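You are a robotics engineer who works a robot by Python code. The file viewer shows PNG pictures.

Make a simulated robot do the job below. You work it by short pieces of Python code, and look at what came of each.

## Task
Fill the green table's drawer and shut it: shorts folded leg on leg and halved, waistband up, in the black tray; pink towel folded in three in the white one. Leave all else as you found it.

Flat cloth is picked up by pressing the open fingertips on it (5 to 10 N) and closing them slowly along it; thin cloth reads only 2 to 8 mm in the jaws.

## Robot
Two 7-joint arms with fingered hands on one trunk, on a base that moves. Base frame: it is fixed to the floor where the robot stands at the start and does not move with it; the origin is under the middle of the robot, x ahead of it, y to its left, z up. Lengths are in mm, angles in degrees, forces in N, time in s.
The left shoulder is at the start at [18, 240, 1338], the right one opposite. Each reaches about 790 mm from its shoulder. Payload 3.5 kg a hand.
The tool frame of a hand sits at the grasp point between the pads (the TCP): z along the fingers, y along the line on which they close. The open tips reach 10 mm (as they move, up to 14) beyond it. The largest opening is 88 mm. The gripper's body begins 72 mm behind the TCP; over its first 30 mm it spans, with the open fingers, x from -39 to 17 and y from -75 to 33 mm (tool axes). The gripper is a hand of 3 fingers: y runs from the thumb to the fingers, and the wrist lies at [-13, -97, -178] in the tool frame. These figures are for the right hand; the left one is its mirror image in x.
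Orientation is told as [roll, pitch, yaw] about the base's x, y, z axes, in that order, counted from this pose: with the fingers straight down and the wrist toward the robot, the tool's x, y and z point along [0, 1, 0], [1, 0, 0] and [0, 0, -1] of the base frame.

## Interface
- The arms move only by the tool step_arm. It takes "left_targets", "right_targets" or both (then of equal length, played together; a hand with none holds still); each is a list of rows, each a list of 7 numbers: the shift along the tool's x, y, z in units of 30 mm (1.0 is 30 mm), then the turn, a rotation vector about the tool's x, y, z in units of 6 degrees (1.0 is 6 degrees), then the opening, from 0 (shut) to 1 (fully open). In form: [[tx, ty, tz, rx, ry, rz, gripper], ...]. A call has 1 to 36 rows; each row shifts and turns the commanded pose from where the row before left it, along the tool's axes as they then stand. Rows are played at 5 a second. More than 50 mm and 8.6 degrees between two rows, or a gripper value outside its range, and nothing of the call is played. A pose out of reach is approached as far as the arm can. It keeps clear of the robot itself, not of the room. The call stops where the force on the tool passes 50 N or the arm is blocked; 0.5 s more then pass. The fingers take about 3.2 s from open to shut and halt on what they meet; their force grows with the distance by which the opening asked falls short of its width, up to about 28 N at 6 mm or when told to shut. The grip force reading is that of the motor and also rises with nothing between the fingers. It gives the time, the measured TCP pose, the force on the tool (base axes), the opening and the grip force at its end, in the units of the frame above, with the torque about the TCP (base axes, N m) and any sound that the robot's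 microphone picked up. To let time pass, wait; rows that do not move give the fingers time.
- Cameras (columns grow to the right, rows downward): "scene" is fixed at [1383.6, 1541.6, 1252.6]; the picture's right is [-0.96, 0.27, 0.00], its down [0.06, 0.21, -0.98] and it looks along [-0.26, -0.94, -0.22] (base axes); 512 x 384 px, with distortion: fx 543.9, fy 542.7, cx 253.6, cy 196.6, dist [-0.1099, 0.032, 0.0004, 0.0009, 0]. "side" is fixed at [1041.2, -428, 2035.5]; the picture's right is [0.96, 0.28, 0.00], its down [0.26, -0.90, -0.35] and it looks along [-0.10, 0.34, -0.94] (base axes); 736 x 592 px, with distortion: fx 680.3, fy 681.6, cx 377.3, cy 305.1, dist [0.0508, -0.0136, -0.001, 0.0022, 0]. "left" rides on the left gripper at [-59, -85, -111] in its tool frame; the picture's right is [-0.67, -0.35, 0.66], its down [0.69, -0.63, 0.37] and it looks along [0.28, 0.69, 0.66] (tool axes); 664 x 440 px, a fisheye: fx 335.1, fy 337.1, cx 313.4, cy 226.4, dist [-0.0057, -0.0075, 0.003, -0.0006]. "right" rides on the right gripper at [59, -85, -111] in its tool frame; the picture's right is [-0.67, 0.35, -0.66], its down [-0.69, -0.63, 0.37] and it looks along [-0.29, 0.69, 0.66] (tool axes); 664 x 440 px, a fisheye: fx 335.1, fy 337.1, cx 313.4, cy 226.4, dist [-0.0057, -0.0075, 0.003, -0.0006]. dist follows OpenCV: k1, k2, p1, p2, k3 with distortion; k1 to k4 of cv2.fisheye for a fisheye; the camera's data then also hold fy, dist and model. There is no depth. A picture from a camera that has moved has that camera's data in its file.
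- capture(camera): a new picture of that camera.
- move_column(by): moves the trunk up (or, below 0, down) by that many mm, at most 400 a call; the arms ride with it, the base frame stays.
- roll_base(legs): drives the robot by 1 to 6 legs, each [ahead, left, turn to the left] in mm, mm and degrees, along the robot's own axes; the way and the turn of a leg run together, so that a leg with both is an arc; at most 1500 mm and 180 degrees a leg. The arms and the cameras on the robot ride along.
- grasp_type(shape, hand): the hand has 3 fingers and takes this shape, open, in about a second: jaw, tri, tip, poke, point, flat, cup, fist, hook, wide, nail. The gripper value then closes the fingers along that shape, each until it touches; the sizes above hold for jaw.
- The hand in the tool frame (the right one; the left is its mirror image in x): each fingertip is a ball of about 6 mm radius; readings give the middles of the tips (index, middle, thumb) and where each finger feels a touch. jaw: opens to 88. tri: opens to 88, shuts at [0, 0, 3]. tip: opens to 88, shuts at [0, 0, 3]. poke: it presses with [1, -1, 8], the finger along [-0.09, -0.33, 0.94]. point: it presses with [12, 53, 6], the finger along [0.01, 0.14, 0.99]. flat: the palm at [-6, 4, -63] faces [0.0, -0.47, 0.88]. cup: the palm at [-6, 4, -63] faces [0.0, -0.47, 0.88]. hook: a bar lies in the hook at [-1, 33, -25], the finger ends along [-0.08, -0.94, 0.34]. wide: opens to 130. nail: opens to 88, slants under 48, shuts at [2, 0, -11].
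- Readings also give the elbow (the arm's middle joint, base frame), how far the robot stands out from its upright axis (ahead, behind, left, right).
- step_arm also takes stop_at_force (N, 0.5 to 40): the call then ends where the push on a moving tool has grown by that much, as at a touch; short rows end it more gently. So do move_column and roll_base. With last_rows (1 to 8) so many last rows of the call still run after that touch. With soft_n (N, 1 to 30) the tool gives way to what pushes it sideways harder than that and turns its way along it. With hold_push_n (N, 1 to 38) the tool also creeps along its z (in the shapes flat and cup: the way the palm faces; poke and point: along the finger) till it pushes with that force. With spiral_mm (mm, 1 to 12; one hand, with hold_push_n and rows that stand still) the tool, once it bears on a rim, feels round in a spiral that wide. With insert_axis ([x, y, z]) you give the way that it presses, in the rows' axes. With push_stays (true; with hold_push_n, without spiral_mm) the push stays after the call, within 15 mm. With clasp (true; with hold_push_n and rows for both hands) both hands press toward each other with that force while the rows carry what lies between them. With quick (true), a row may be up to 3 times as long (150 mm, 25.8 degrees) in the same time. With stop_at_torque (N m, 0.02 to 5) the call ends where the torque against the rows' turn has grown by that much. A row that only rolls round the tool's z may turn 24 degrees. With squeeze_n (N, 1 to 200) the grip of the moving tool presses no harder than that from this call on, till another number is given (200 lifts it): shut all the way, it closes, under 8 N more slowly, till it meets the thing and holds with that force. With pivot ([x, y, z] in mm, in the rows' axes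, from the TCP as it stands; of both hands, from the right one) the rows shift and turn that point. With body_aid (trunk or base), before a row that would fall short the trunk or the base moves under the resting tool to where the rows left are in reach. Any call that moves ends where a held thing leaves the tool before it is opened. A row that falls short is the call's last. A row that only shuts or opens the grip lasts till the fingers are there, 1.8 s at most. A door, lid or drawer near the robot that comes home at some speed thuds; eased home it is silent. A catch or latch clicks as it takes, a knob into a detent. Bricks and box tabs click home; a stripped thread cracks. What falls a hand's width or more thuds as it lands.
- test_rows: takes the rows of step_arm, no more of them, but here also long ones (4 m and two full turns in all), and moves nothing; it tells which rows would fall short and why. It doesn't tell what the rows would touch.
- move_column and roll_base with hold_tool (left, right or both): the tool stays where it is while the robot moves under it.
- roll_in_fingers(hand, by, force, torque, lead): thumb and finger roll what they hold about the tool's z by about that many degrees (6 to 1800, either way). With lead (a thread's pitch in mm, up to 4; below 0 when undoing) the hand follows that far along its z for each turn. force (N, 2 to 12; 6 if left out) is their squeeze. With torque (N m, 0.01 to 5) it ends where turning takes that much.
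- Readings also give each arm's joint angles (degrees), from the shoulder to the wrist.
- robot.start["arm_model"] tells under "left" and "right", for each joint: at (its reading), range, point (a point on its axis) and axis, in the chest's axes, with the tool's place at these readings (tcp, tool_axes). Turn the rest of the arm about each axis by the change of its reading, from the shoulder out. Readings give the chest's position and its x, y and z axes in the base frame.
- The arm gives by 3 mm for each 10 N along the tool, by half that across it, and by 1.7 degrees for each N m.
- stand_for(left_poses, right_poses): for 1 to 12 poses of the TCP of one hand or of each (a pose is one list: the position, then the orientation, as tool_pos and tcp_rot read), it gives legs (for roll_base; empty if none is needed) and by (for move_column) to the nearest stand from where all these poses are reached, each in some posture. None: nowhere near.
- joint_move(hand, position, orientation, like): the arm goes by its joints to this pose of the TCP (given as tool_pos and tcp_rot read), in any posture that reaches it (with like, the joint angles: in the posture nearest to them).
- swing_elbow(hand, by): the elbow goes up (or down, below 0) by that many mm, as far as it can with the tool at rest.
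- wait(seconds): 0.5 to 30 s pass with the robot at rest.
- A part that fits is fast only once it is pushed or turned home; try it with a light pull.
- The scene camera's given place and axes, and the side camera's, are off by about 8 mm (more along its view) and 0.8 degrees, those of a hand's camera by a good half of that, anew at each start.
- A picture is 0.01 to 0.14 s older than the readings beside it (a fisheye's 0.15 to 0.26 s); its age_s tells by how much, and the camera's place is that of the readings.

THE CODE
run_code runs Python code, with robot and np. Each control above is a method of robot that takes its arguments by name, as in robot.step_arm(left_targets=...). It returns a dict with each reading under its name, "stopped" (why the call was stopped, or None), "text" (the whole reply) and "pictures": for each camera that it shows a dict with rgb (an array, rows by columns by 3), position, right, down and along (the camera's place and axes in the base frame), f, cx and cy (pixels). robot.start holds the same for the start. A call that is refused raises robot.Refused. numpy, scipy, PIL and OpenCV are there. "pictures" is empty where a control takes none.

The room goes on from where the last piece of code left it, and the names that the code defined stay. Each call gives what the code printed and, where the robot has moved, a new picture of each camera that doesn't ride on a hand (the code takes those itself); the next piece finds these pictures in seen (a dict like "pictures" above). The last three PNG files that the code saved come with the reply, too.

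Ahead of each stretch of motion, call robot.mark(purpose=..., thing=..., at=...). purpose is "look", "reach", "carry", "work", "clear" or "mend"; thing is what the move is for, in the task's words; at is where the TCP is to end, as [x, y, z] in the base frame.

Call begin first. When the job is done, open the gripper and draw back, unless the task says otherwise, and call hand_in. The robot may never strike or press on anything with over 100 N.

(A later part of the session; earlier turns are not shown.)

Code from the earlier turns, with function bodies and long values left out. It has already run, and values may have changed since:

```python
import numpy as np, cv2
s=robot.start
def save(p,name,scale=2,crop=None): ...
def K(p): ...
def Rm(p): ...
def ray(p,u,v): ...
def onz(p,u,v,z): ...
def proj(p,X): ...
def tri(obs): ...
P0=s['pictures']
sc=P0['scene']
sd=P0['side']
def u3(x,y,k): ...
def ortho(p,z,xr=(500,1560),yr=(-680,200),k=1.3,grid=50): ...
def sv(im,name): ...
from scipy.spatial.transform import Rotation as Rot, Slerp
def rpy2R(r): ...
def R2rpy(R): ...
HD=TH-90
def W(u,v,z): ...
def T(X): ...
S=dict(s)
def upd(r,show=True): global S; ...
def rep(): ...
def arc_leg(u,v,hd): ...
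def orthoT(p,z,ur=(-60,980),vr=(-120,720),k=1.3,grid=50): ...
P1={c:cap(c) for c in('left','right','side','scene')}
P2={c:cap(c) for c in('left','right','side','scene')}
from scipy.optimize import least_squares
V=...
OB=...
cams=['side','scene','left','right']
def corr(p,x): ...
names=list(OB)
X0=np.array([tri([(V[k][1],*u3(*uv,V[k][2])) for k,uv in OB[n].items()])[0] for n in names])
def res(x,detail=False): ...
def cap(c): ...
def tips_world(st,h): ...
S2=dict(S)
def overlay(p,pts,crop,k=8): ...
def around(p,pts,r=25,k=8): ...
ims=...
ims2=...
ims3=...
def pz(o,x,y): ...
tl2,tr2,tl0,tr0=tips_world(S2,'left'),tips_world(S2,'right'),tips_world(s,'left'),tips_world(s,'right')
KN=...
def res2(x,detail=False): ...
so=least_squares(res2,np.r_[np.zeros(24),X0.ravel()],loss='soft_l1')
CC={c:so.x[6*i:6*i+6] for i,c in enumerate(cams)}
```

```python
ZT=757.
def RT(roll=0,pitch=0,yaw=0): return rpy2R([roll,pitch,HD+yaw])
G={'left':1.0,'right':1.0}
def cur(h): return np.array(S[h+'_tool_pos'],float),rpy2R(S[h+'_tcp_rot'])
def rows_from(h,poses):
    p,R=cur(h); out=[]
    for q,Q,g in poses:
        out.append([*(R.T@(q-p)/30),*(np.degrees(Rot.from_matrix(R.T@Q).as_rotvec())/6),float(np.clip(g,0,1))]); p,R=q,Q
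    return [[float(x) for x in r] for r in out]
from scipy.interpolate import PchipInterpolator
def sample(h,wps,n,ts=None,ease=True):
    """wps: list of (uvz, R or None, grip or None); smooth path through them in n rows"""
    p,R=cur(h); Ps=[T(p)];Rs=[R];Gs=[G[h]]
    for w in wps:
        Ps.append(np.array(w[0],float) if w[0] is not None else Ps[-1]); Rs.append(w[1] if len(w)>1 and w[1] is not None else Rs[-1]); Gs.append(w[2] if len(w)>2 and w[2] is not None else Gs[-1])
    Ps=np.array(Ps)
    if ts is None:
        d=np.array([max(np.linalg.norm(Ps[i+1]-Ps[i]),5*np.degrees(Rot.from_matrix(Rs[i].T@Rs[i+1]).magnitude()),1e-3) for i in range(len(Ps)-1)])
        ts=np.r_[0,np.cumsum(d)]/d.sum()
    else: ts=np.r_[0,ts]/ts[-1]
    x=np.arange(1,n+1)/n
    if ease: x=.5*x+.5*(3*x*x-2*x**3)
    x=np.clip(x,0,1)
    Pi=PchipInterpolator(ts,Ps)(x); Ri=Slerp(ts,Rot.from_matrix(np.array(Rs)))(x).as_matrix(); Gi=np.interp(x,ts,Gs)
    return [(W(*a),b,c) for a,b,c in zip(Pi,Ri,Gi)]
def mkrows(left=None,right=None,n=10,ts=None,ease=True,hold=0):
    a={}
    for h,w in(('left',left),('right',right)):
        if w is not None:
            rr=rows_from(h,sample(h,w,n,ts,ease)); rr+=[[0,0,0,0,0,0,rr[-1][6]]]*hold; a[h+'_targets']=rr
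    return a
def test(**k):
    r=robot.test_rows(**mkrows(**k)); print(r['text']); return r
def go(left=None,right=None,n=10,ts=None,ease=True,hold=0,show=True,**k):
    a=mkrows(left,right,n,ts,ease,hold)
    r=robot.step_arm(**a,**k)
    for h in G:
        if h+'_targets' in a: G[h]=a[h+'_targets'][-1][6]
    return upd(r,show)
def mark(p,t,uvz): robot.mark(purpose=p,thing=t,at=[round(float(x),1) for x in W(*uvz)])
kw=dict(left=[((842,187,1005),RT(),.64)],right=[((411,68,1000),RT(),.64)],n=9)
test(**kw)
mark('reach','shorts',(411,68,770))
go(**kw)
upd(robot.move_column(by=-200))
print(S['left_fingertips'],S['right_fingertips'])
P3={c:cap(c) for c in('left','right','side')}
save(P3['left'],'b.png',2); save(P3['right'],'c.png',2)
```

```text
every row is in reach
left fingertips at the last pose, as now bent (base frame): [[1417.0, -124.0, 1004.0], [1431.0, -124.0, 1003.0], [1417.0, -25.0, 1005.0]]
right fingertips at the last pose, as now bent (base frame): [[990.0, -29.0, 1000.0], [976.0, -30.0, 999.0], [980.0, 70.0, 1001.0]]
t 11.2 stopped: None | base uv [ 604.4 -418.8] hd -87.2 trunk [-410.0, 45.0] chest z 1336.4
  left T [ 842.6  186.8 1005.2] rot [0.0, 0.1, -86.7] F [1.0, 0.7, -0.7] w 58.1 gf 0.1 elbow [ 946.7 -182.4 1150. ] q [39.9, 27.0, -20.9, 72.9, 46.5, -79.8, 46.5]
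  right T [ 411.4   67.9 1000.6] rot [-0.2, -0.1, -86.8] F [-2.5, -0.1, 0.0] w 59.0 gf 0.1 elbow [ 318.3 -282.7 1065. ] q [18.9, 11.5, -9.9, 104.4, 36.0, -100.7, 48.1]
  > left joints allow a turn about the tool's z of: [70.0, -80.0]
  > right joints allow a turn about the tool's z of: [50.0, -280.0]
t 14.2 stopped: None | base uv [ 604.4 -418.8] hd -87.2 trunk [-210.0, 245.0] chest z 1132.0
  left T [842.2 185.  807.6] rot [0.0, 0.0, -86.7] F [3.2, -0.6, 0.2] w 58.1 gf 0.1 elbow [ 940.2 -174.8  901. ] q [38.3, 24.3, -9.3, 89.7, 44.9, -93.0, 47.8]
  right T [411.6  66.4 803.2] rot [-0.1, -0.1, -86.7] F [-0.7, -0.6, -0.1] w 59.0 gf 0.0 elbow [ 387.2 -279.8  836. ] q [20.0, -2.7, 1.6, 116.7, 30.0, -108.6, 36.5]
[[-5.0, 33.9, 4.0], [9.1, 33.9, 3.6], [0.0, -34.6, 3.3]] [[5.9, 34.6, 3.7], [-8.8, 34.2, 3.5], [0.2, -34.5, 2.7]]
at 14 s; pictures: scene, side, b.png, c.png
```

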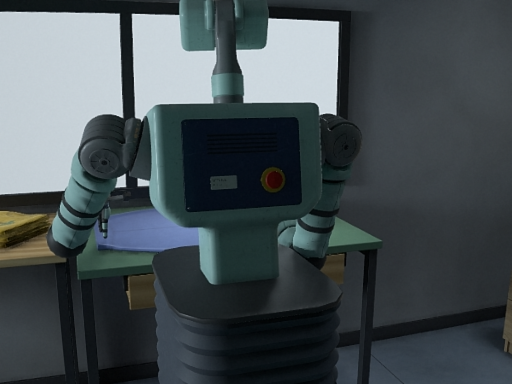

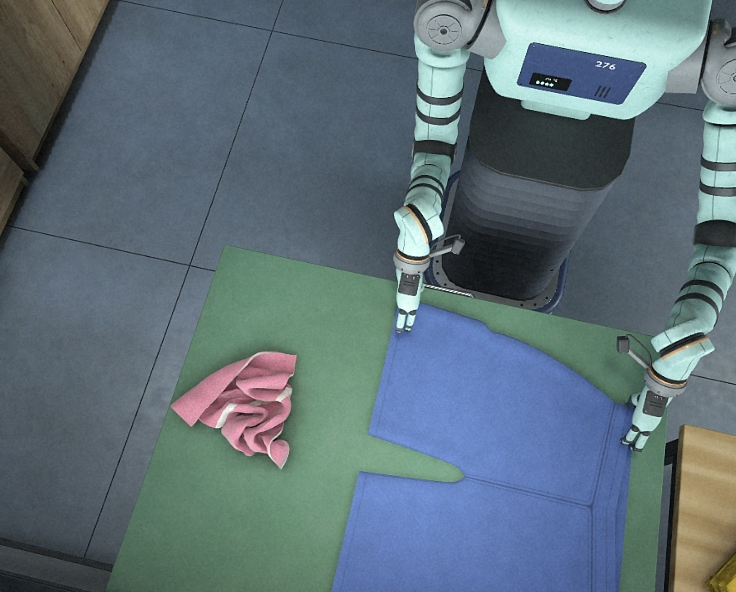

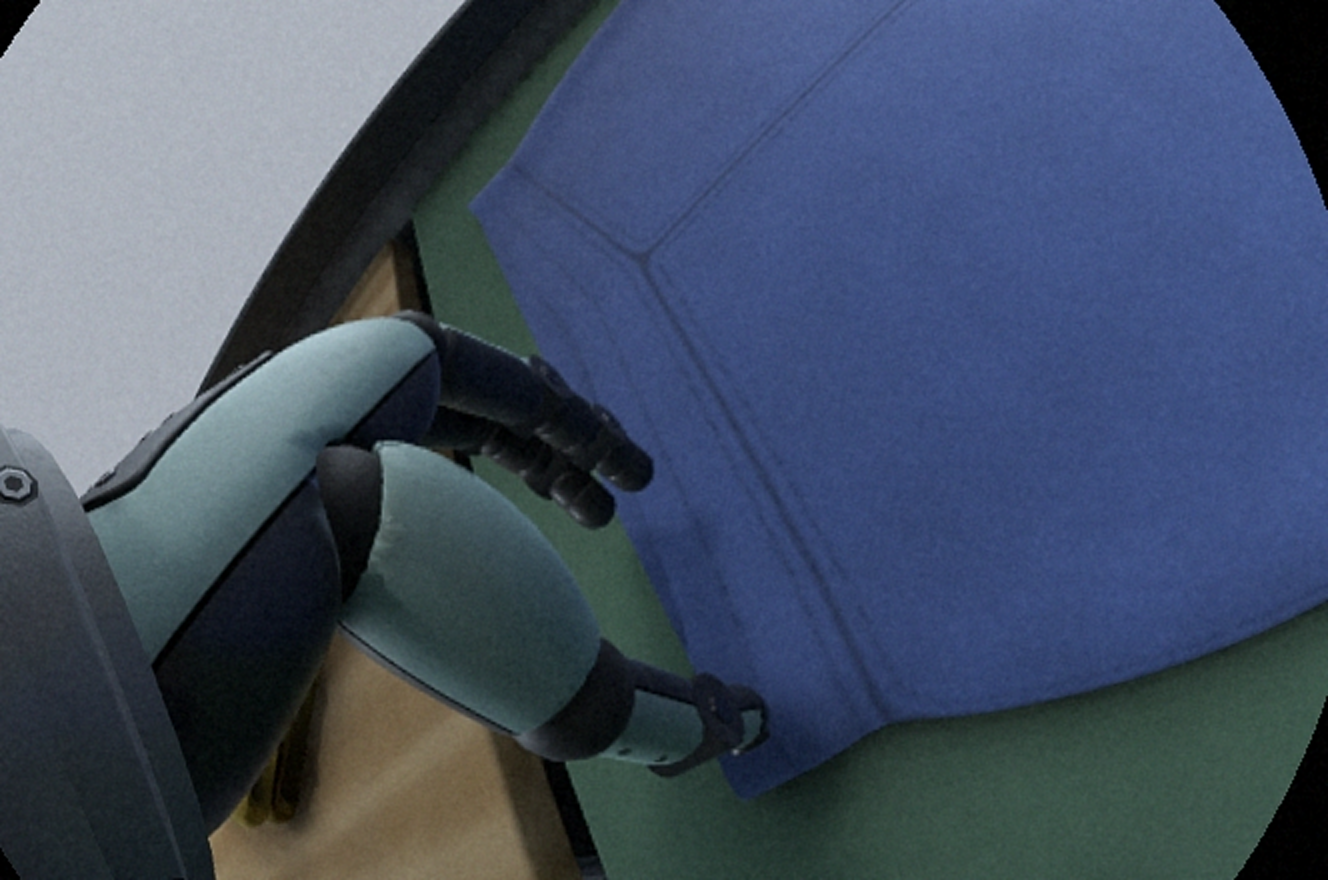

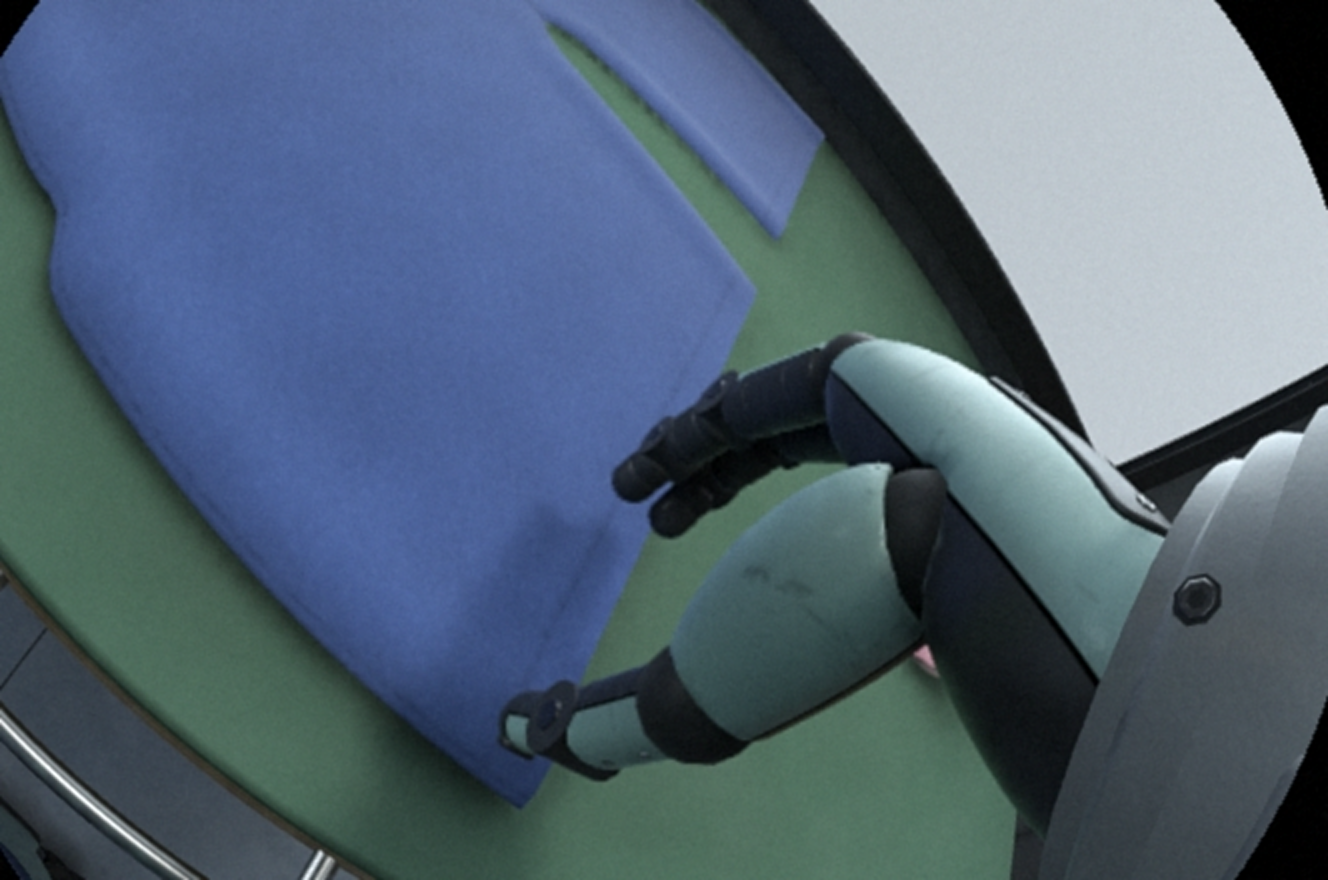

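```python
P2c={c:corr(P2[c],CC[c]) for c in P2}; sdc=corr(sd,CC['side']); scc=corr(sc,CC['scene'])
def tT(obs): 
    X,e=tri([(p,*u3(u,v,k)) for p,u,v,k in obs]); return T(X),e
print(tT([(P3['left'],744,798,2),(P2c['left'],656,660,2),(sdc,1272,818,2)]))
print(tT([(P3['left'],645,259,2),(P2c['left'],627,459,2),(sdc,1184,1014,2)]))
print(tT([(P3['right'],522,808,2),(P2c['right'],350,420,2),(sdc,803,593,2)]))
print(tT([(P3['right'],757,290,2),(P2c['right'],570,210,2),(sdc,737,868,2)]))
for z in(760,765,770): print(z,T(onz(P3['left'],*u3(744,798,2),z)),T(onz(P3['right'],*u3(522,808,2),z)),T(onz(P3['left'],*u3(470,206,2),z)))
```

```text
(array([866.6, 147. , 770.8]), [2.3, 1.4, 1.4])
(array([807.5, 342.2, 764. ]), [1.7, 0.2, 1.5])
(array([387.5,  25.5, 766.9]), [2.7, 0.5, 2.5])
(array([388.2, 308.1, 761.3]), [2.8, 2.5, 0.9])
760 [873.  147.6 760. ] [380.9  26.2 760. ] [873.6 565.5 760. ]
765 [870.3 146.3 765. ] [383.8  24.8 765. ] [870.8 551.  765. ]
770 [867.5 145.  770. ] [386.7  23.5 770. ] [868.1 536.5 770. ]
at 14 s; pictures: none, as the robot has not moved
```

```python
go(left=[((843,187,783),RT())],right=[((410,67,777),RT())],n=4)
def pinch(hands,push=7,pre=5,n=12,post=3,to=0.,**k):
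    a={}
    for h in hands:
        gs=[G[h]]*pre+list(np.linspace(G[h],to,n+1)[1:])+[to]*post
        a[h+'_targets']=[[0,0,0,0,0,0,float(g)] for g in gs]; G[h]=to
    return upd(robot.step_arm(**a,hold_push_n=push,**k))
mark('work','shorts',(410,67,768))
r=pinch(['left','right'])
print(r['text'])
P4={c:cap(c) for c in('left','right','side')}
save(P4['left'],'b.png',2); save(P4['right'],'c.png',2)
```

```text
t 15.5 stopped: None | base uv [ 604.4 -418.8] hd -87.2 trunk [-210.0, 245.0] chest z 1132.3
  left T [842.6 187.3 781.6] rot [0.0, 0.1, -86.7] F [1.3, 1.0, -1.2] w 58.1 gf 0.2 elbow [ 939.4 -178.8  897. ] q [37.3, 24.1, -10.8, 86.2, 42.1, -87.1, 45.8]
  right T [409.7  67.2 775.3] rot [-0.1, 0.1, -86.7] F [-1.9, 1.5, -0.5] w 59.0 gf 0.0 elbow [ 345.6 -287.2  834. ] q [17.8, 5.6, -4.5, 113.4, 31.3, -101.6, 41.9]
  > left joints allow a turn about the tool's z of: [90.0, -110.0]
  > right joints allow a turn about the tool's z of: [30.0, -290.0]
t 26.1 stopped: None | base uv [ 604.4 -418.8] hd -87.2 trunk [-210.0, 245.0] chest z 1132.5
  left T [842.1 188.  770.9] rot [0.0, -0.2, -86.8] F [1.2, -3.1, 7.7] w 8.6 gf 27.6 elbow [ 937.5 -179.9  896. ] q [37.1, 23.8, -11.5, 84.2, 40.7, -83.9, 44.6]
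  right T [410.3  67.4 770.5] rot [0.0, -0.2, -86.6] F [1.4, -0.7, 6.9] w 7.7 gf 27.5 elbow [ 343.7 -289.3  834. ] q [17.6, 6.0, -4.9, 112.3, 30.6, -99.6, 41.4]
  > left joints allow a turn about the tool's z of: [90.0, -110.0]
  > right joints allow a turn about the tool's z of: [30.0, -290.0]
time_s: 26.1
left_tool_pos: [1419.3, -76.7, 770.9]
left_tcp_rot: [0.0, -0.2, -86.8]
left_contact_force: [1.2, -3.1, 7.7]
left_mean force: [0.59, -1.26, 6.31]
left_torque: [0.16, 0.23, -0.09]
left_width: 8.6
left_gripper_force: 27.6
left_shape: jaw
left_fingertips: [[-3.9, 9.0, 2.1], [8.7, 8.5, 2.4], [-0.9, -4.5, 1.2]]
left_joint angles: [37.1, 23.8, -11.5, 84.2, 40.7, -83.9, 44.6]
left_elbow: [1494.0, 296.0, 896.0]
right_tool_pos: [981.4, 19.6, 770.5]
right_tcp_rot: [0.0, -0.2, -86.6]
right_contact_force: [1.4, -0.7, 6.9]
right_mean force: [-0.65, -0.03, 6.55]
right_torque: [0.02, 0.11, 0.17]
right_width: 7.7
right_gripper_force: 27.5
right_shape: jaw
right_fingertips: [[3.9, 7.5, 1.8], [-9.7, 8.7, 2.1], [1.2, -3.1, 0.1]]
right_joint angles: [17.6, 6.0, -4.9, 112.3, 30.6, -99.6, 41.4]
right_elbow: [895.0, 372.0, 834.0]
left joints allow a turn about the tool's z of: [90.0, -110.0]
right joints allow a turn about the tool's z of: [30.0, -290.0]
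trunk travel left (down, up): [-210.0, 245.0]
robot x, y, heading: [1148.1, 515.9, -87.2]
stands out: [650.0, 240.0, 400.0, 320.0]
chest position: [1152.1, 499.7, 1132.5]
chest axes: [[0.0469, -0.9862, -0.1587], [0.9989, 0.0476, -0.0003], [0.0078, -0.1585, 0.9873]]
at 26 s; pictures: scene, side, b.png, c.png
```

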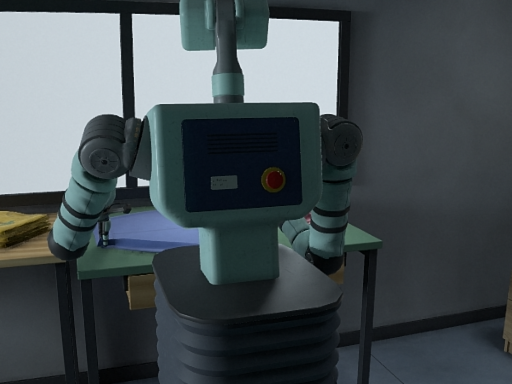

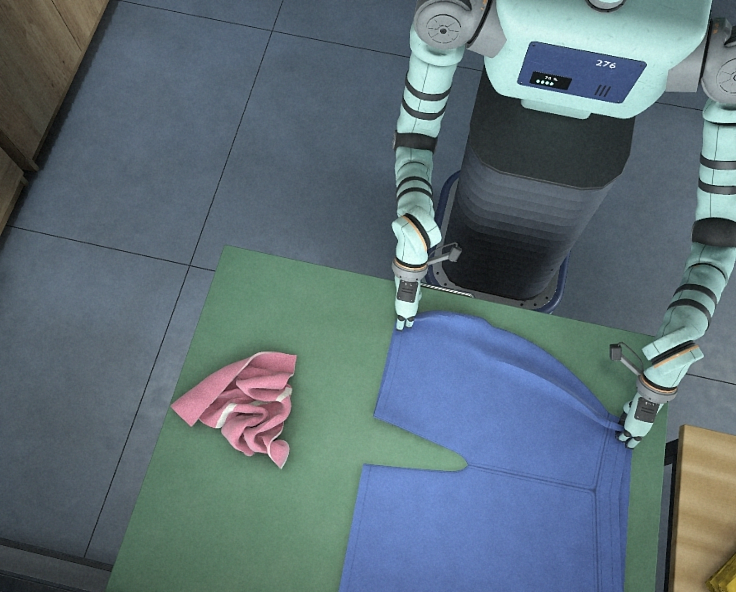

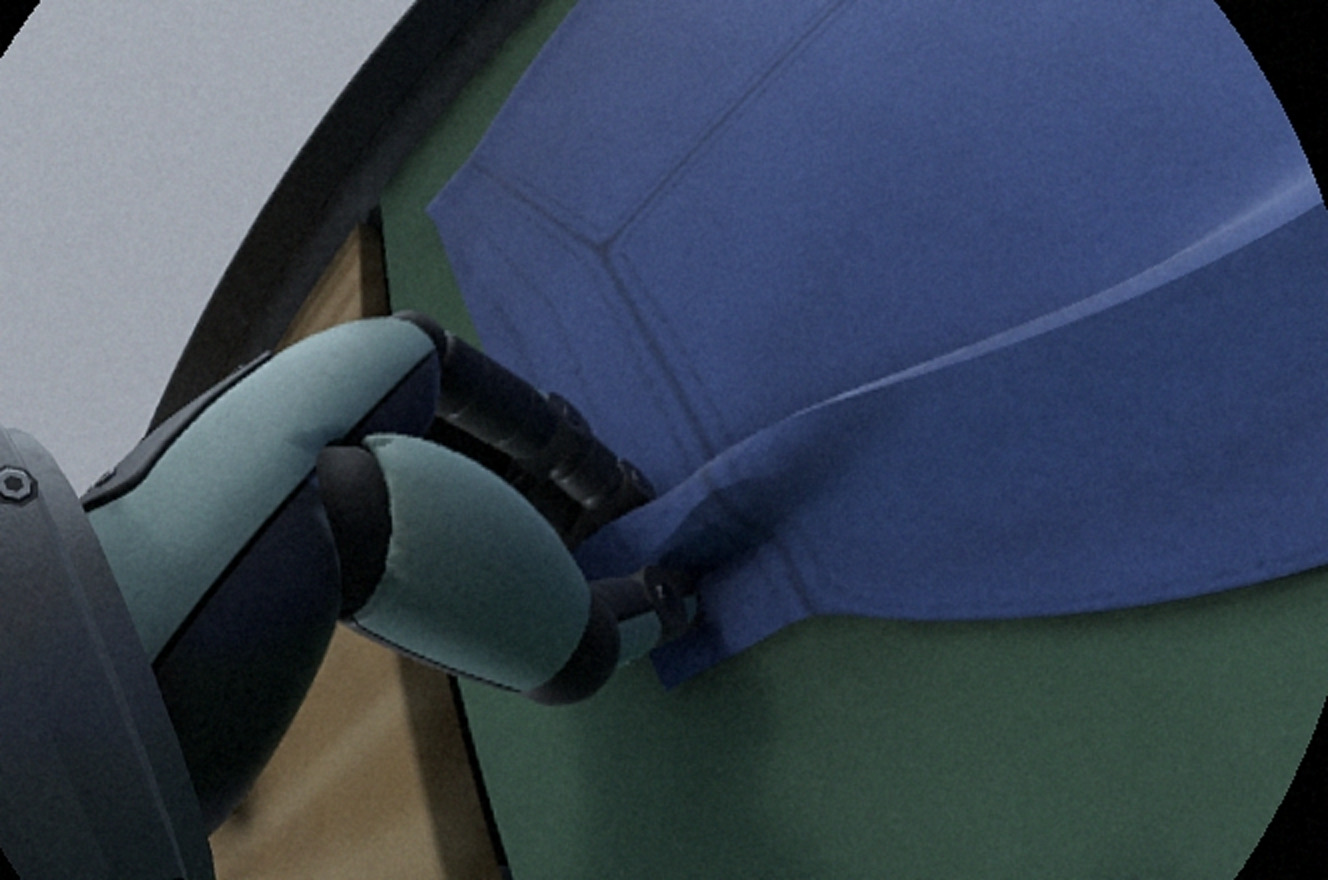

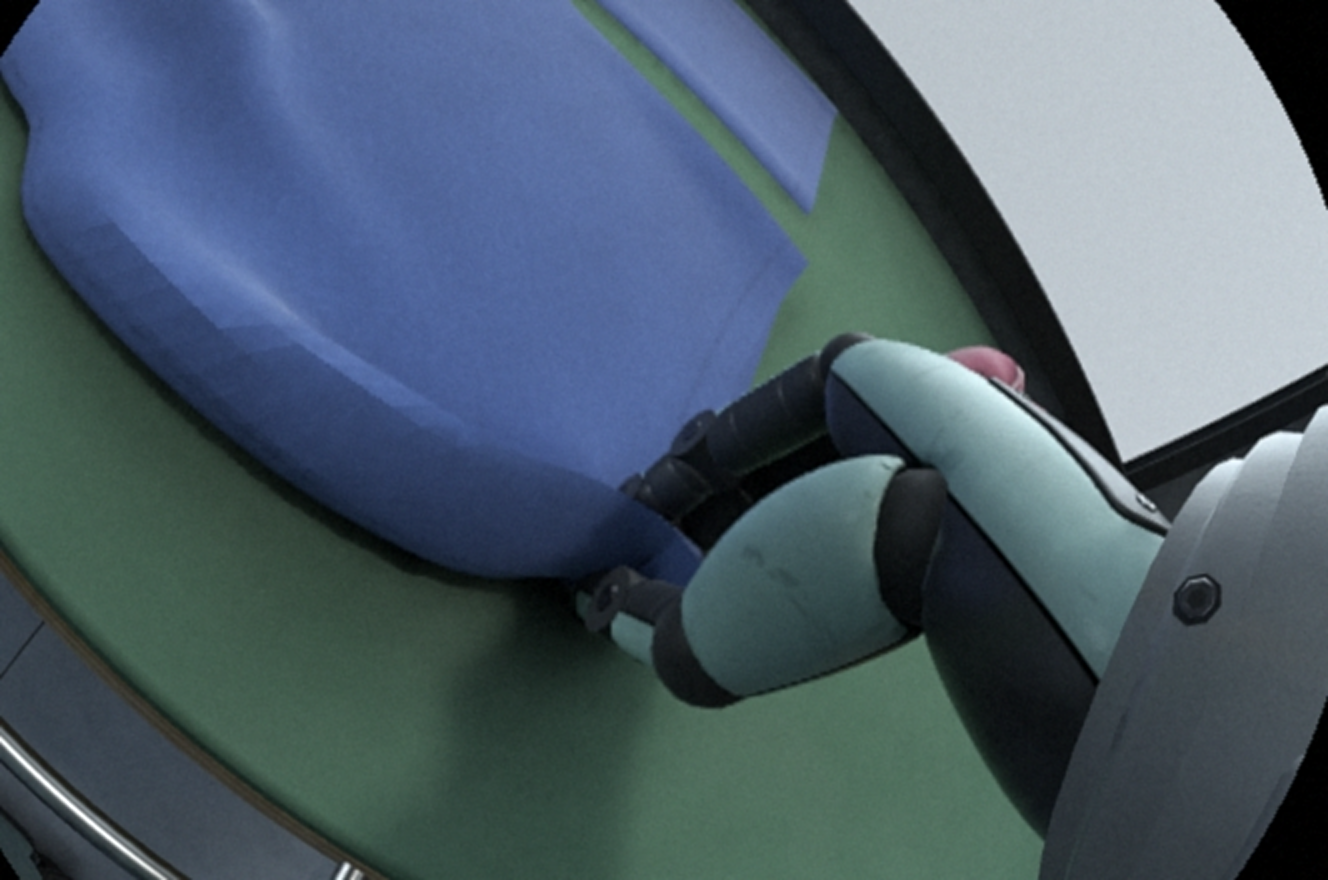

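```python
kw=dict(left=[((843,178,795),RT()),((843,75,825),RT(0,-10))],right=[((410,62,805),RT()),((410,-28,880),RT(0,-10))],n=12)
test(**kw)
mark('work','shorts',(410,-28,880))
go(**kw)
def look(z=765,hands=True,**k):
    global L
    L={c:cap(c) for c in('left','right','side','scene')}
    sv(orthoT(L['side'],z,**k),'a.png')
    if hands: save(L['left'],'b.png',2); save(L['right'],'c.png',2)
look()
```

```text
right hand would fall short: row 12 (row 12: joint 4 at its end (1 is at the shoulder); short by 8.0 mm and 1.0 degrees; the last pose is in reach with the trunk moved by 50.0 mm; with body_aid the robot looks for a place from which the rows are in reach)
left fingertips at the last pose, as now bent (base frame): [[1412.0, 27.0, 821.0], [1425.0, 27.0, 821.0], [1414.0, 41.0, 820.0]]
right fingertips at the last pose, as now bent (base frame): [[980.0, 106.0, 877.0], [967.0, 104.0, 877.0], [976.0, 117.0, 877.0]]
t 29.0 stopped: None | base uv [ 604.4 -418.8] hd -87.2 trunk [-210.0, 245.0] chest z 1132.0
  left T [843.9  75.5 820.8] rot [-0.3, -9.7, -86.6] F [0.8, -1.1, -1.7] w 7.5 gf 27.8 elbow [ 967.5 -286.4  858. ] q [16.1, 25.6, -8.5, 121.6, 37.9, -93.4, 53.0]
  right T [409.6 -19.5 873.8] rot [0.0, -9.1, -87.0] F [0.0, 0.4, -0.6] w 2.2 gf 27.8 elbow [ 313.9 -329.   831. ] q [10.1, 11.5, -10.1, 144.0, 40.1, -120.9, 58.2]
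  > right hand out of reach, approached as far as the arm can: row 12 (row 12: joint 4 at its end (1 is at the shoulder); short by 8.0 mm and 1.0 degrees)
  > left joints allow a turn about the tool's z of: [290.0, -60.0]
  > right joints allow a turn about the tool's z of: [40.0, -320.0]
at 30 s; pictures: scene, side, a.png, b.png, c.png
```

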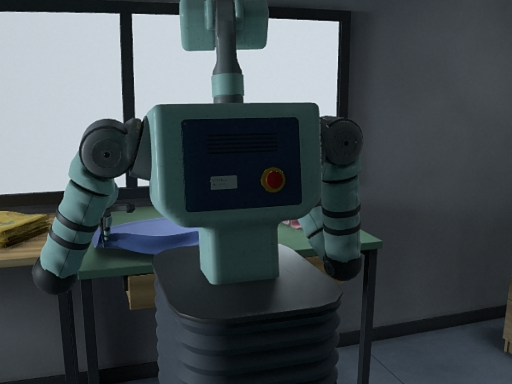

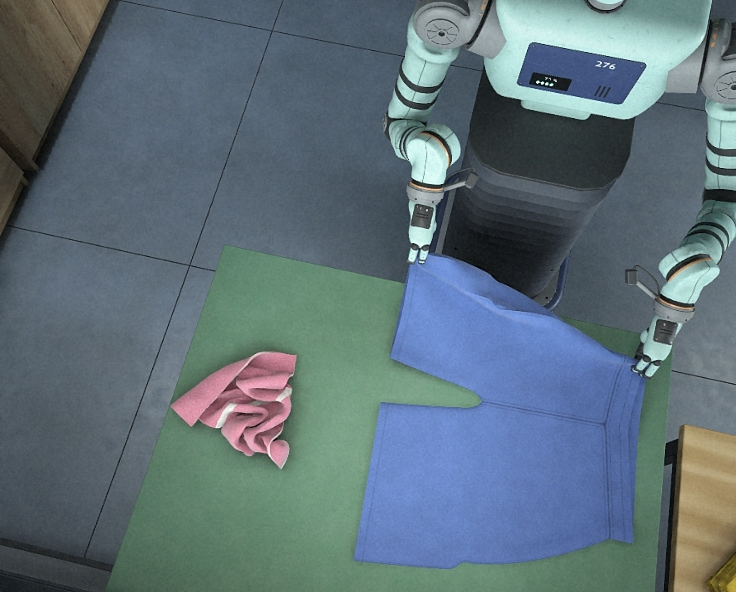

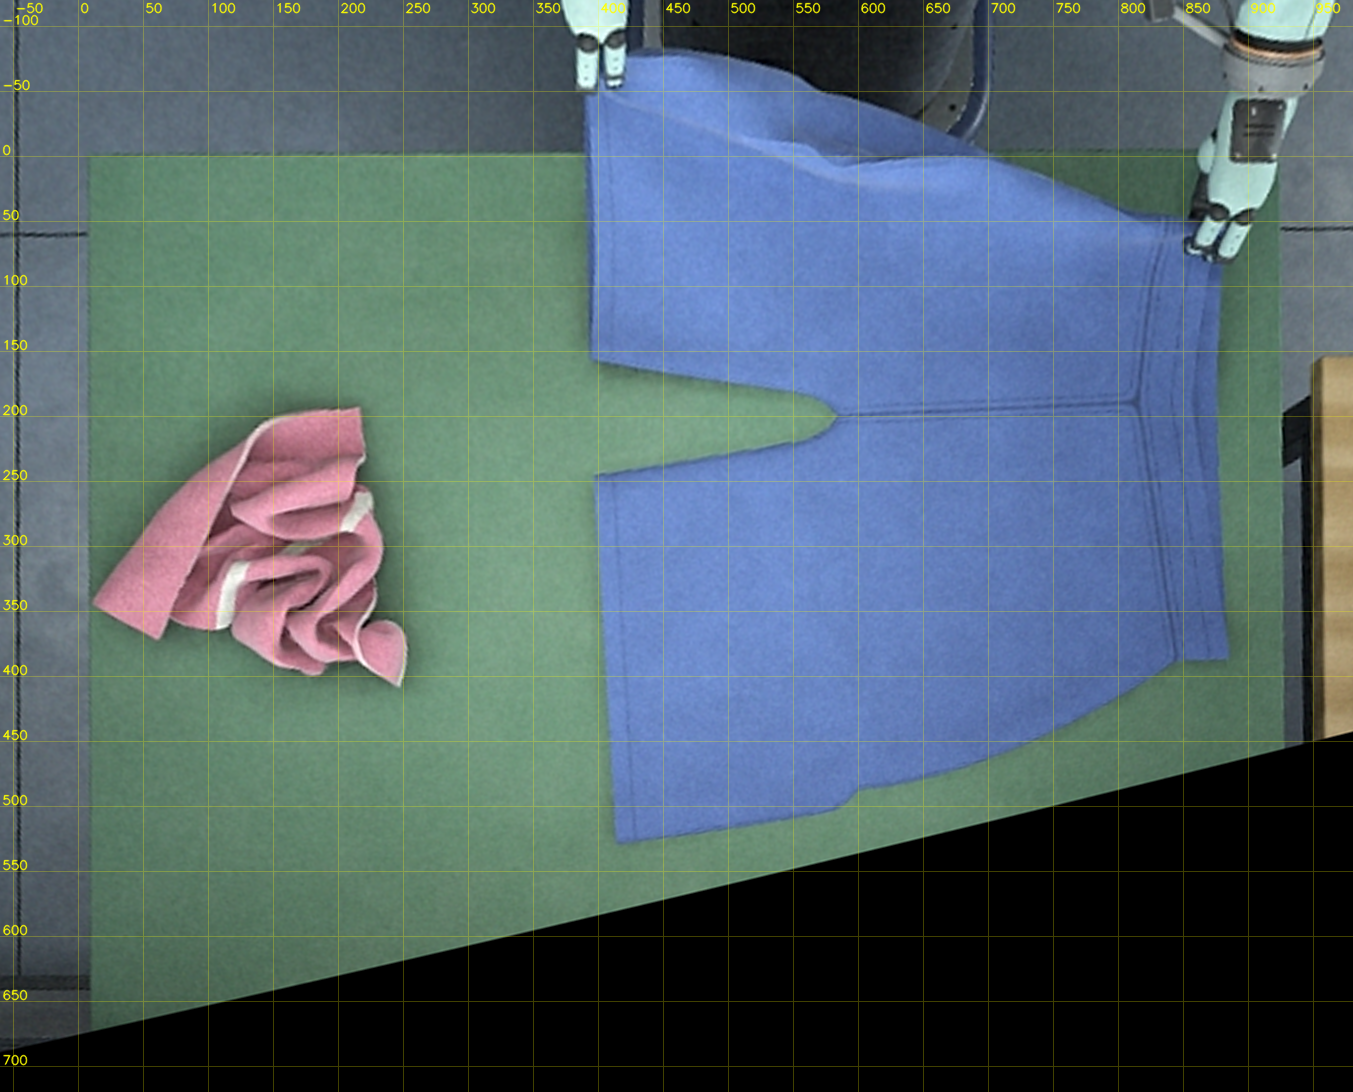

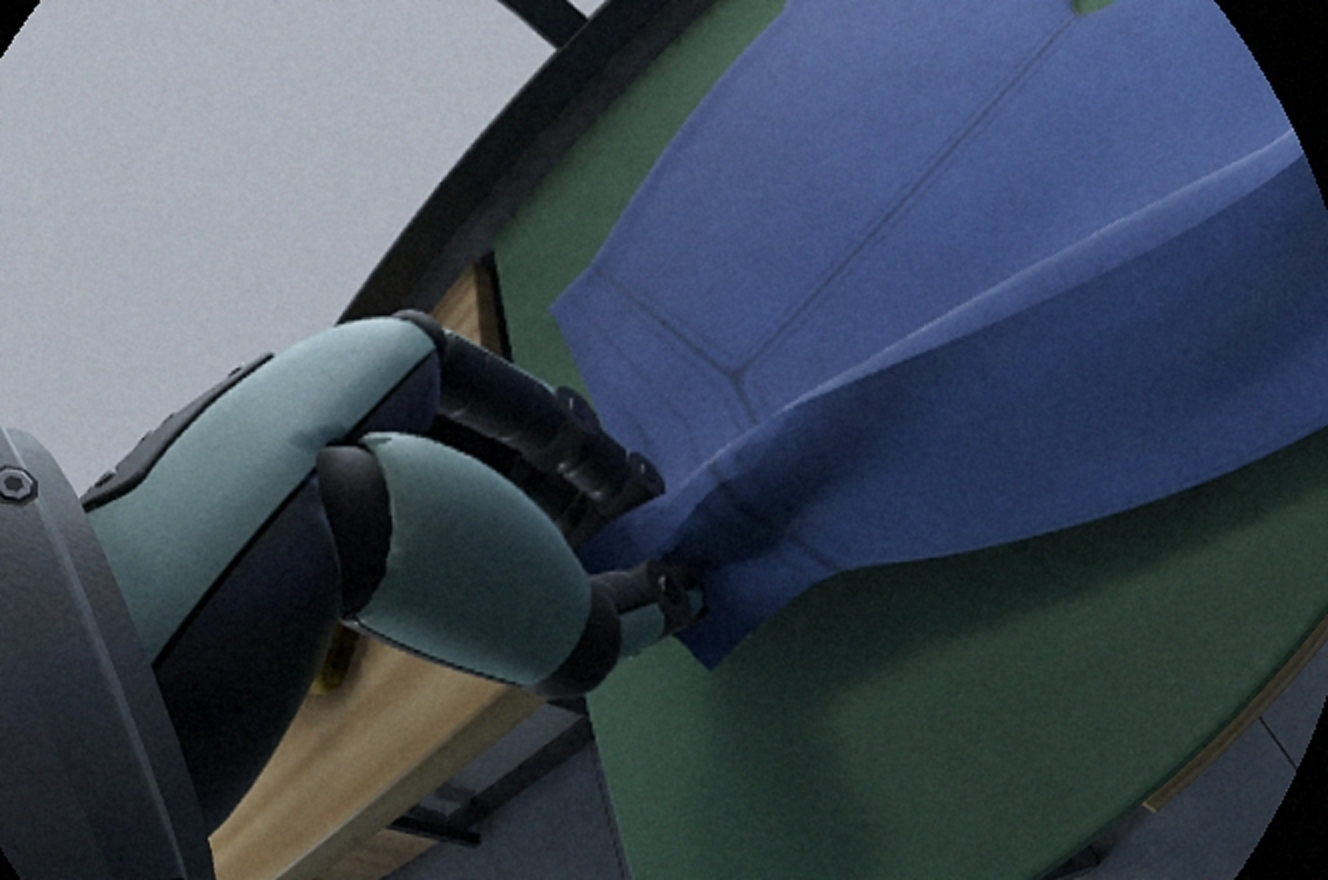

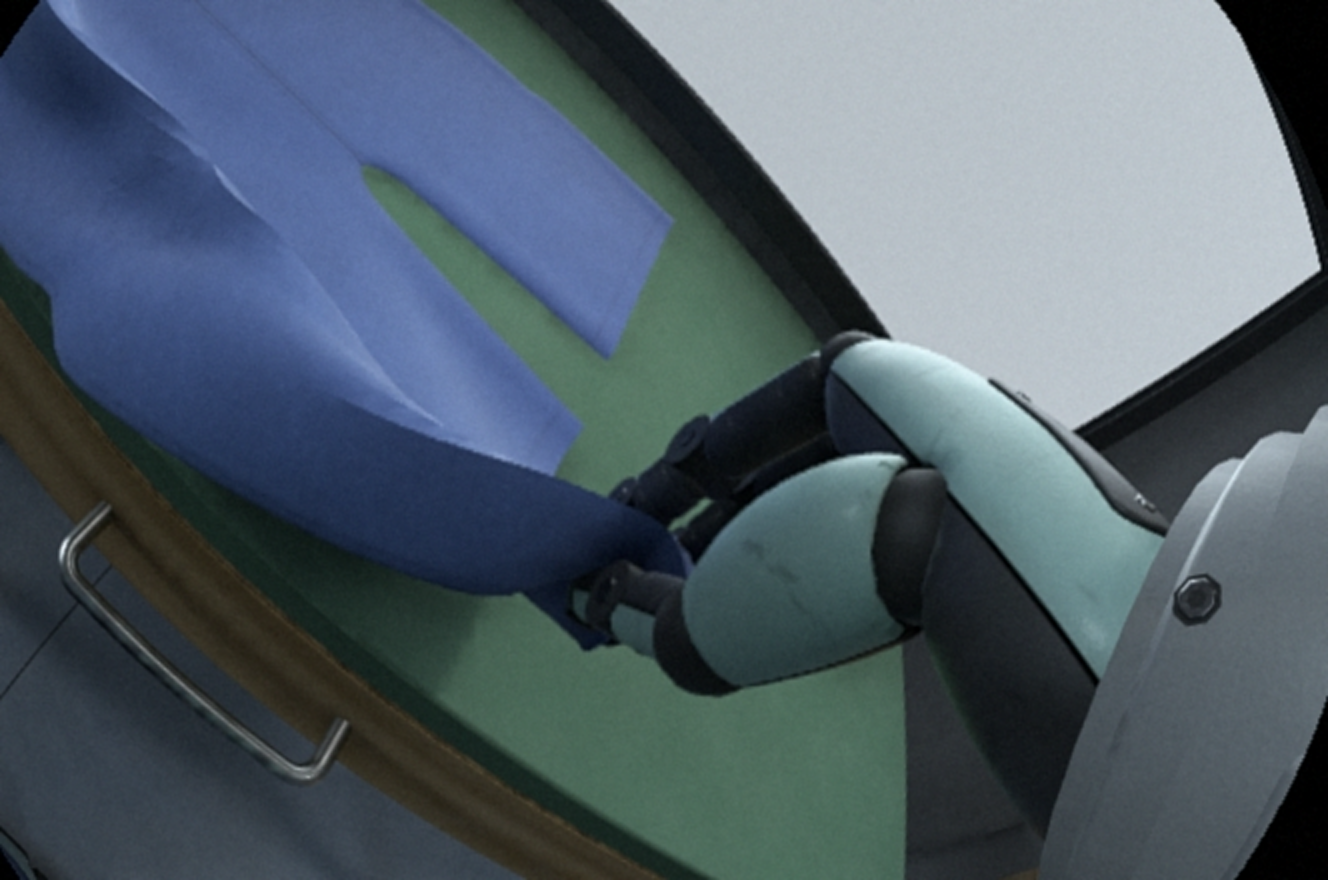

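```python
mark('work','shorts',(395,-180,874))
upd(robot.roll_base(legs=[[-152,0,-2.0]]))
look(vr=(-300,560))
```

```text
t 31.7 stopped: None | base uv [ 609.9 -578.5] hd -89.2 trunk [-210.0, 245.0] chest z 1132.1
  left T [830.2 -69.2 821. ] rot [0.0, -9.7, -88.7] F [0.5, 1.6, -0.9] w 7.5 gf 28.3 elbow [ 966.3 -426.7  858. ] q [16.1, 25.6, -8.6, 121.6, 37.7, -93.6, 53.0]
  right T [ 399.5 -179.9  874.1] rot [0.0, -9.1, -89.0] F [-1.1, 0.8, -1.0] w 1.1 gf 28.0 elbow [ 315.  -492.2  831. ] q [10.1, 11.4, -10.1, 144.0, 40.2, -121.0, 58.2]
at 32 s; pictures: scene, side, a.png, b.png, c.png
```

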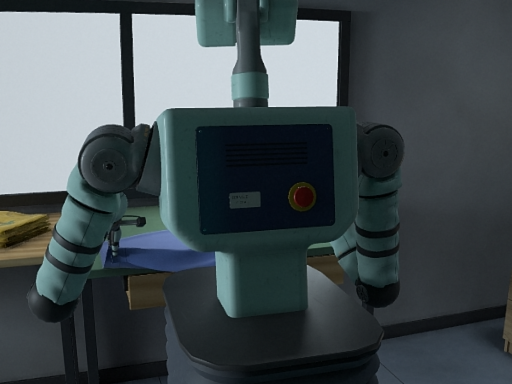

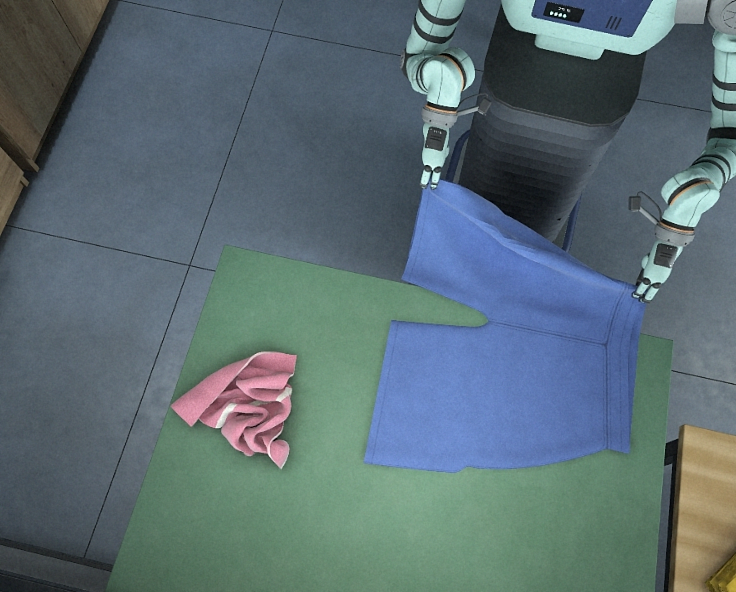

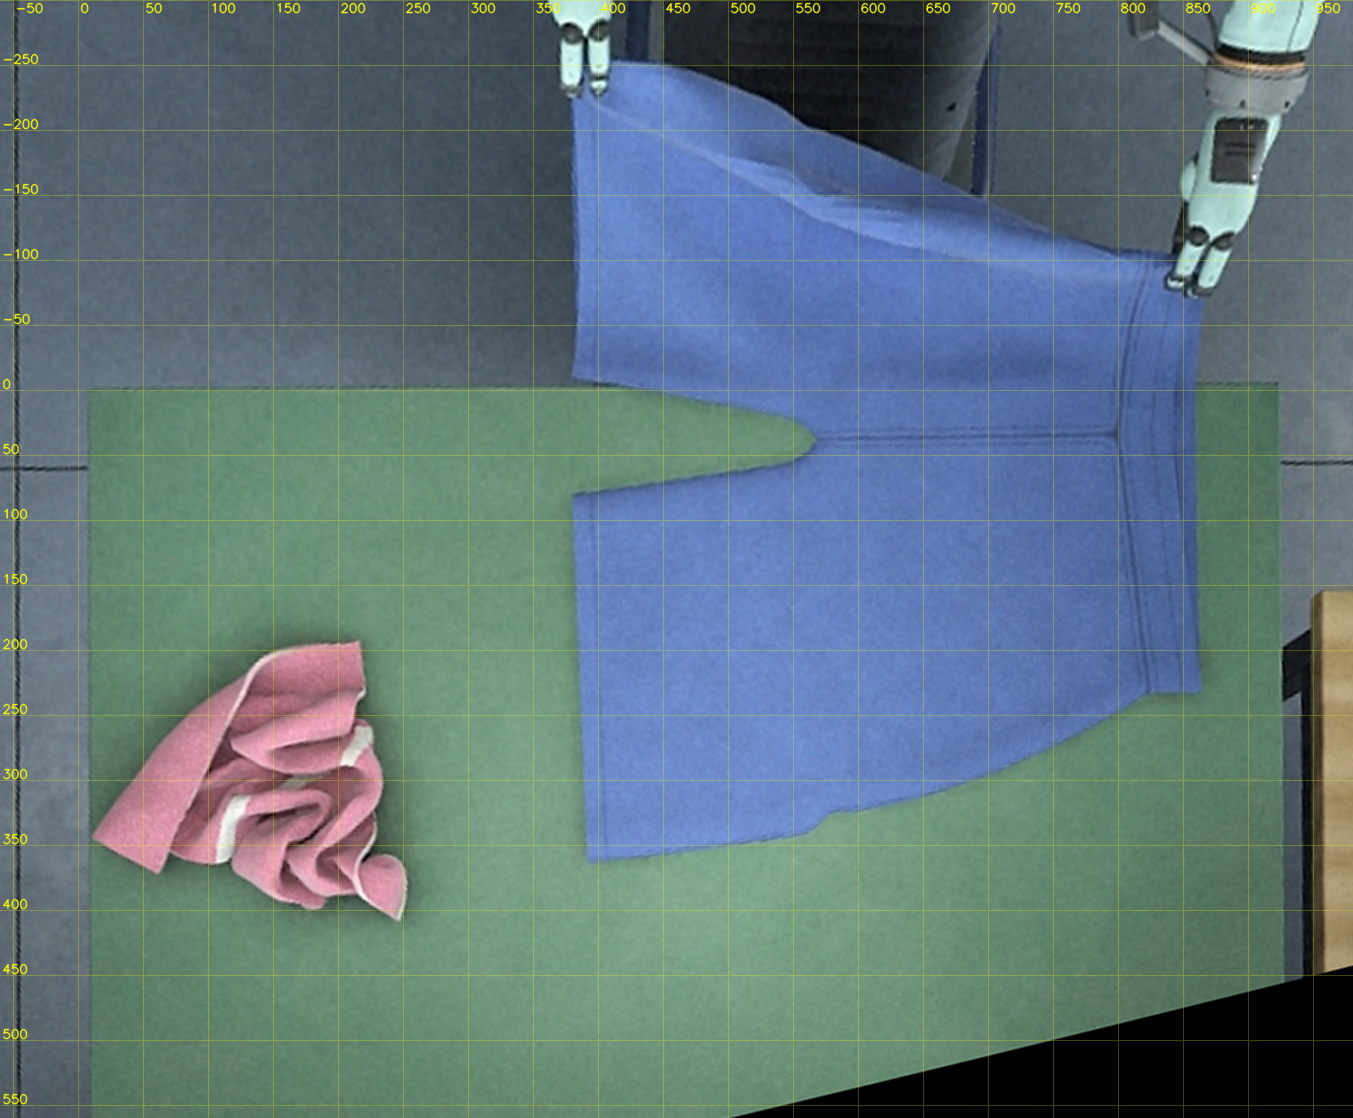

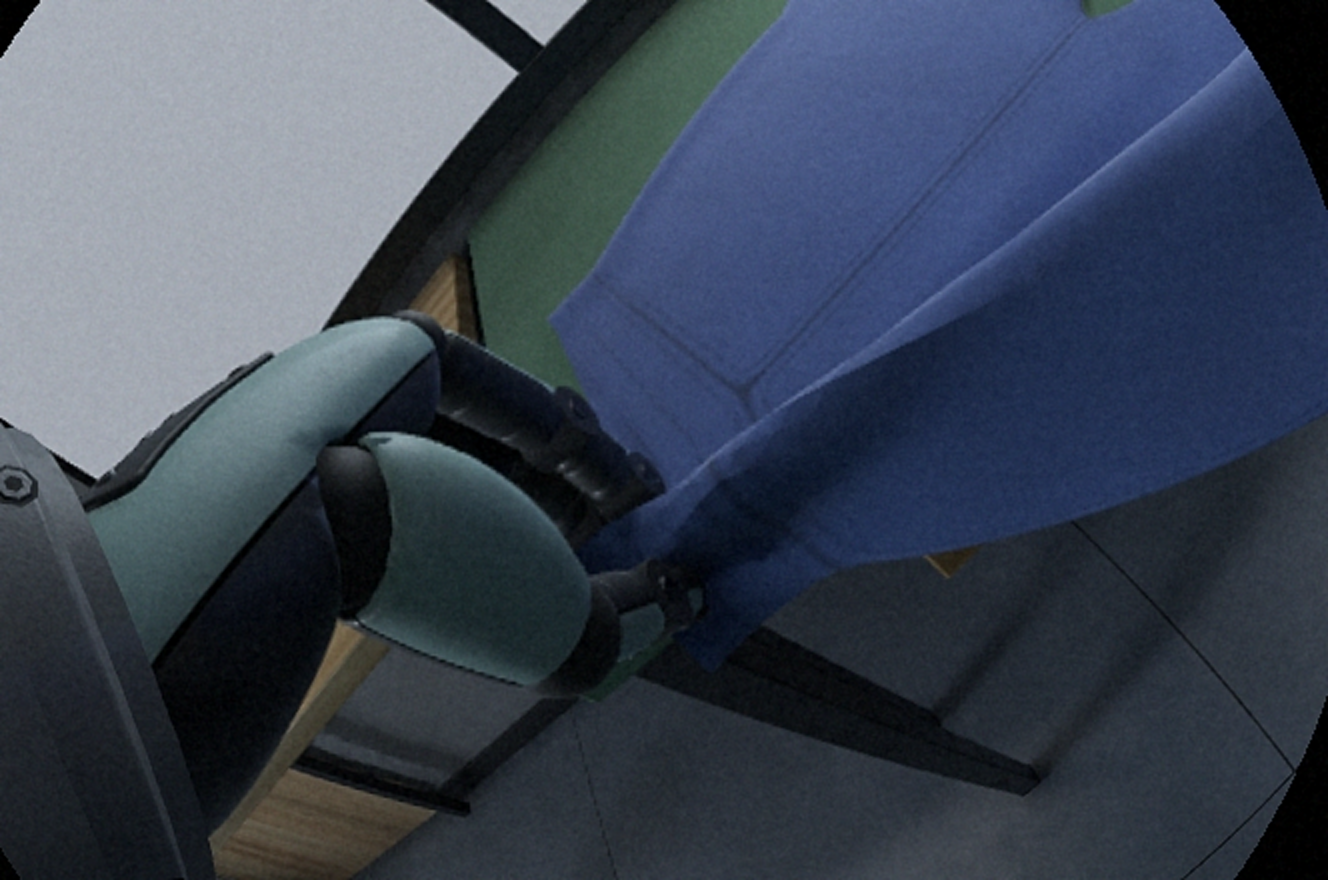

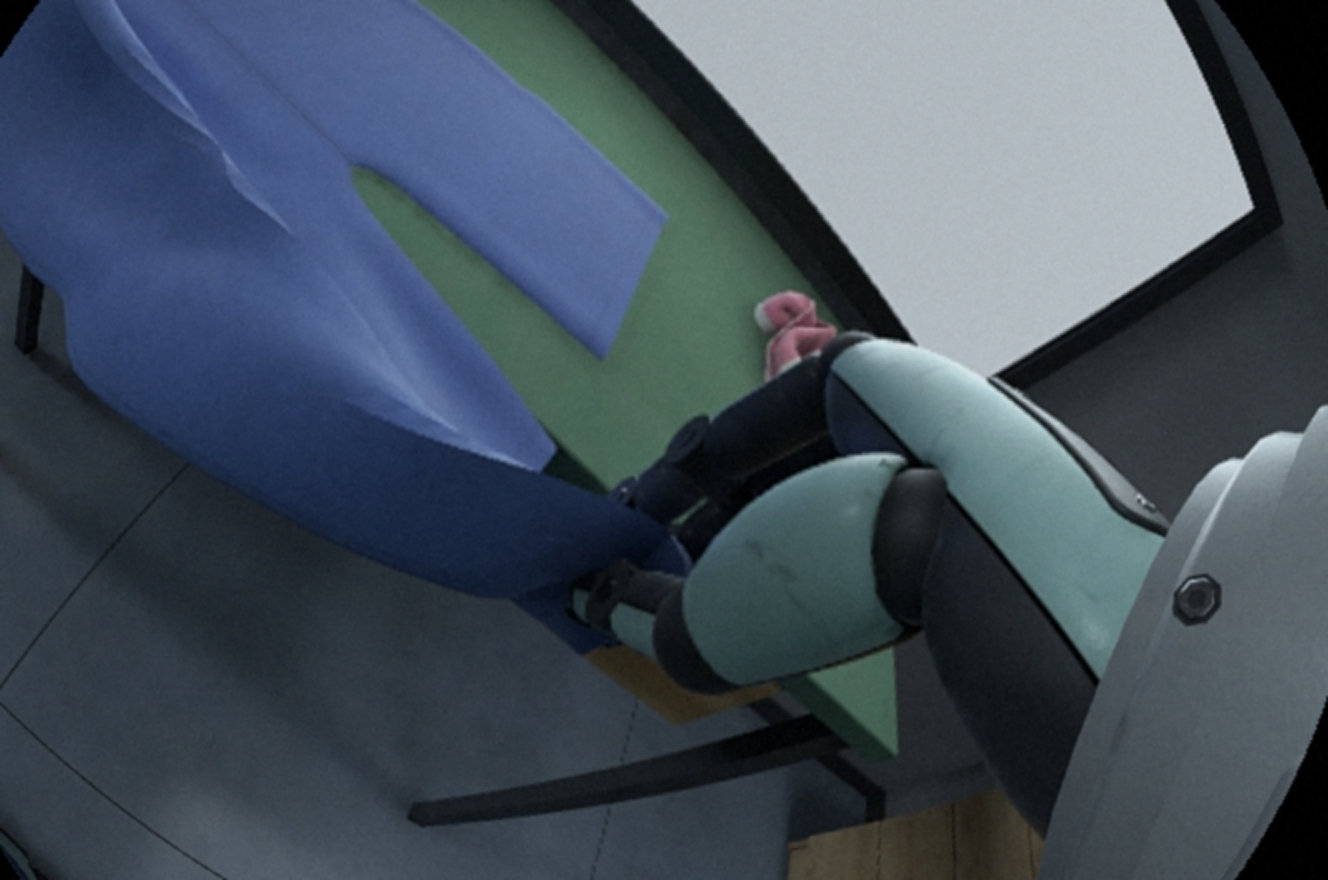

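```python
def arcw(u,c,r,angs,pitches,z0=763.):
    return [((u,c-r*np.cos(np.radians(a)),z0+r*np.sin(np.radians(a))),RT(0,p)) for a,p in zip(angs,pitches)]
an=[45,65,85,105]; pt=[-7,-4,-1,0]
kw=dict(left=arcw(833,35,116,an,pt),right=arcw(402,38,238,an,pt),n=14,ts=[18,38,58,78])
r=test(**kw)
if 'every row' in r['text']:
    mark('work','shorts',(402,100,993))
    go(**kw)
    look(vr=(-300,560))
```

```text
every row is in reach
left fingertips at the last pose, as now bent (base frame): [[1398.0, 36.0, 873.0], [1412.0, 38.0, 874.0], [1401.0, 51.0, 875.0]]
right fingertips at the last pose, as now bent (base frame): [[980.0, -20.0, 991.0], [965.0, -18.0, 992.0], [976.0, -10.0, 993.0]]
t 36.0 stopped: None | base uv [ 609.9 -578.3] hd -89.2 trunk [-210.0, 245.0] chest z 1132.0
  left T [833.1  64.4 876.2] rot [-0.1, -0.3, -86.8] F [0.7, -0.7, -1.3] w 7.3 gf 28.1 elbow [ 927.2 -281.7  927. ] q [46.1, 24.4, -4.4, 89.1, 50.1, -104.3, 51.1]
  right T [402.1  99.9 993.1] rot [0.1, 0.1, -86.7] F [0.1, 1.1, 0.4] w 1.1 gf 28.3 elbow [ 317.5 -232.6 1019. ] q [69.0, 21.4, -6.5, 72.9, 56.5, -112.7, 53.2]
  > left joints allow a turn about the tool's z of: [100.0, -110.0]
  > right joints allow a turn about the tool's z of: [80.0, -70.0]
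at 36 s; pictures: scene, side, a.png, b.png, c.png
```

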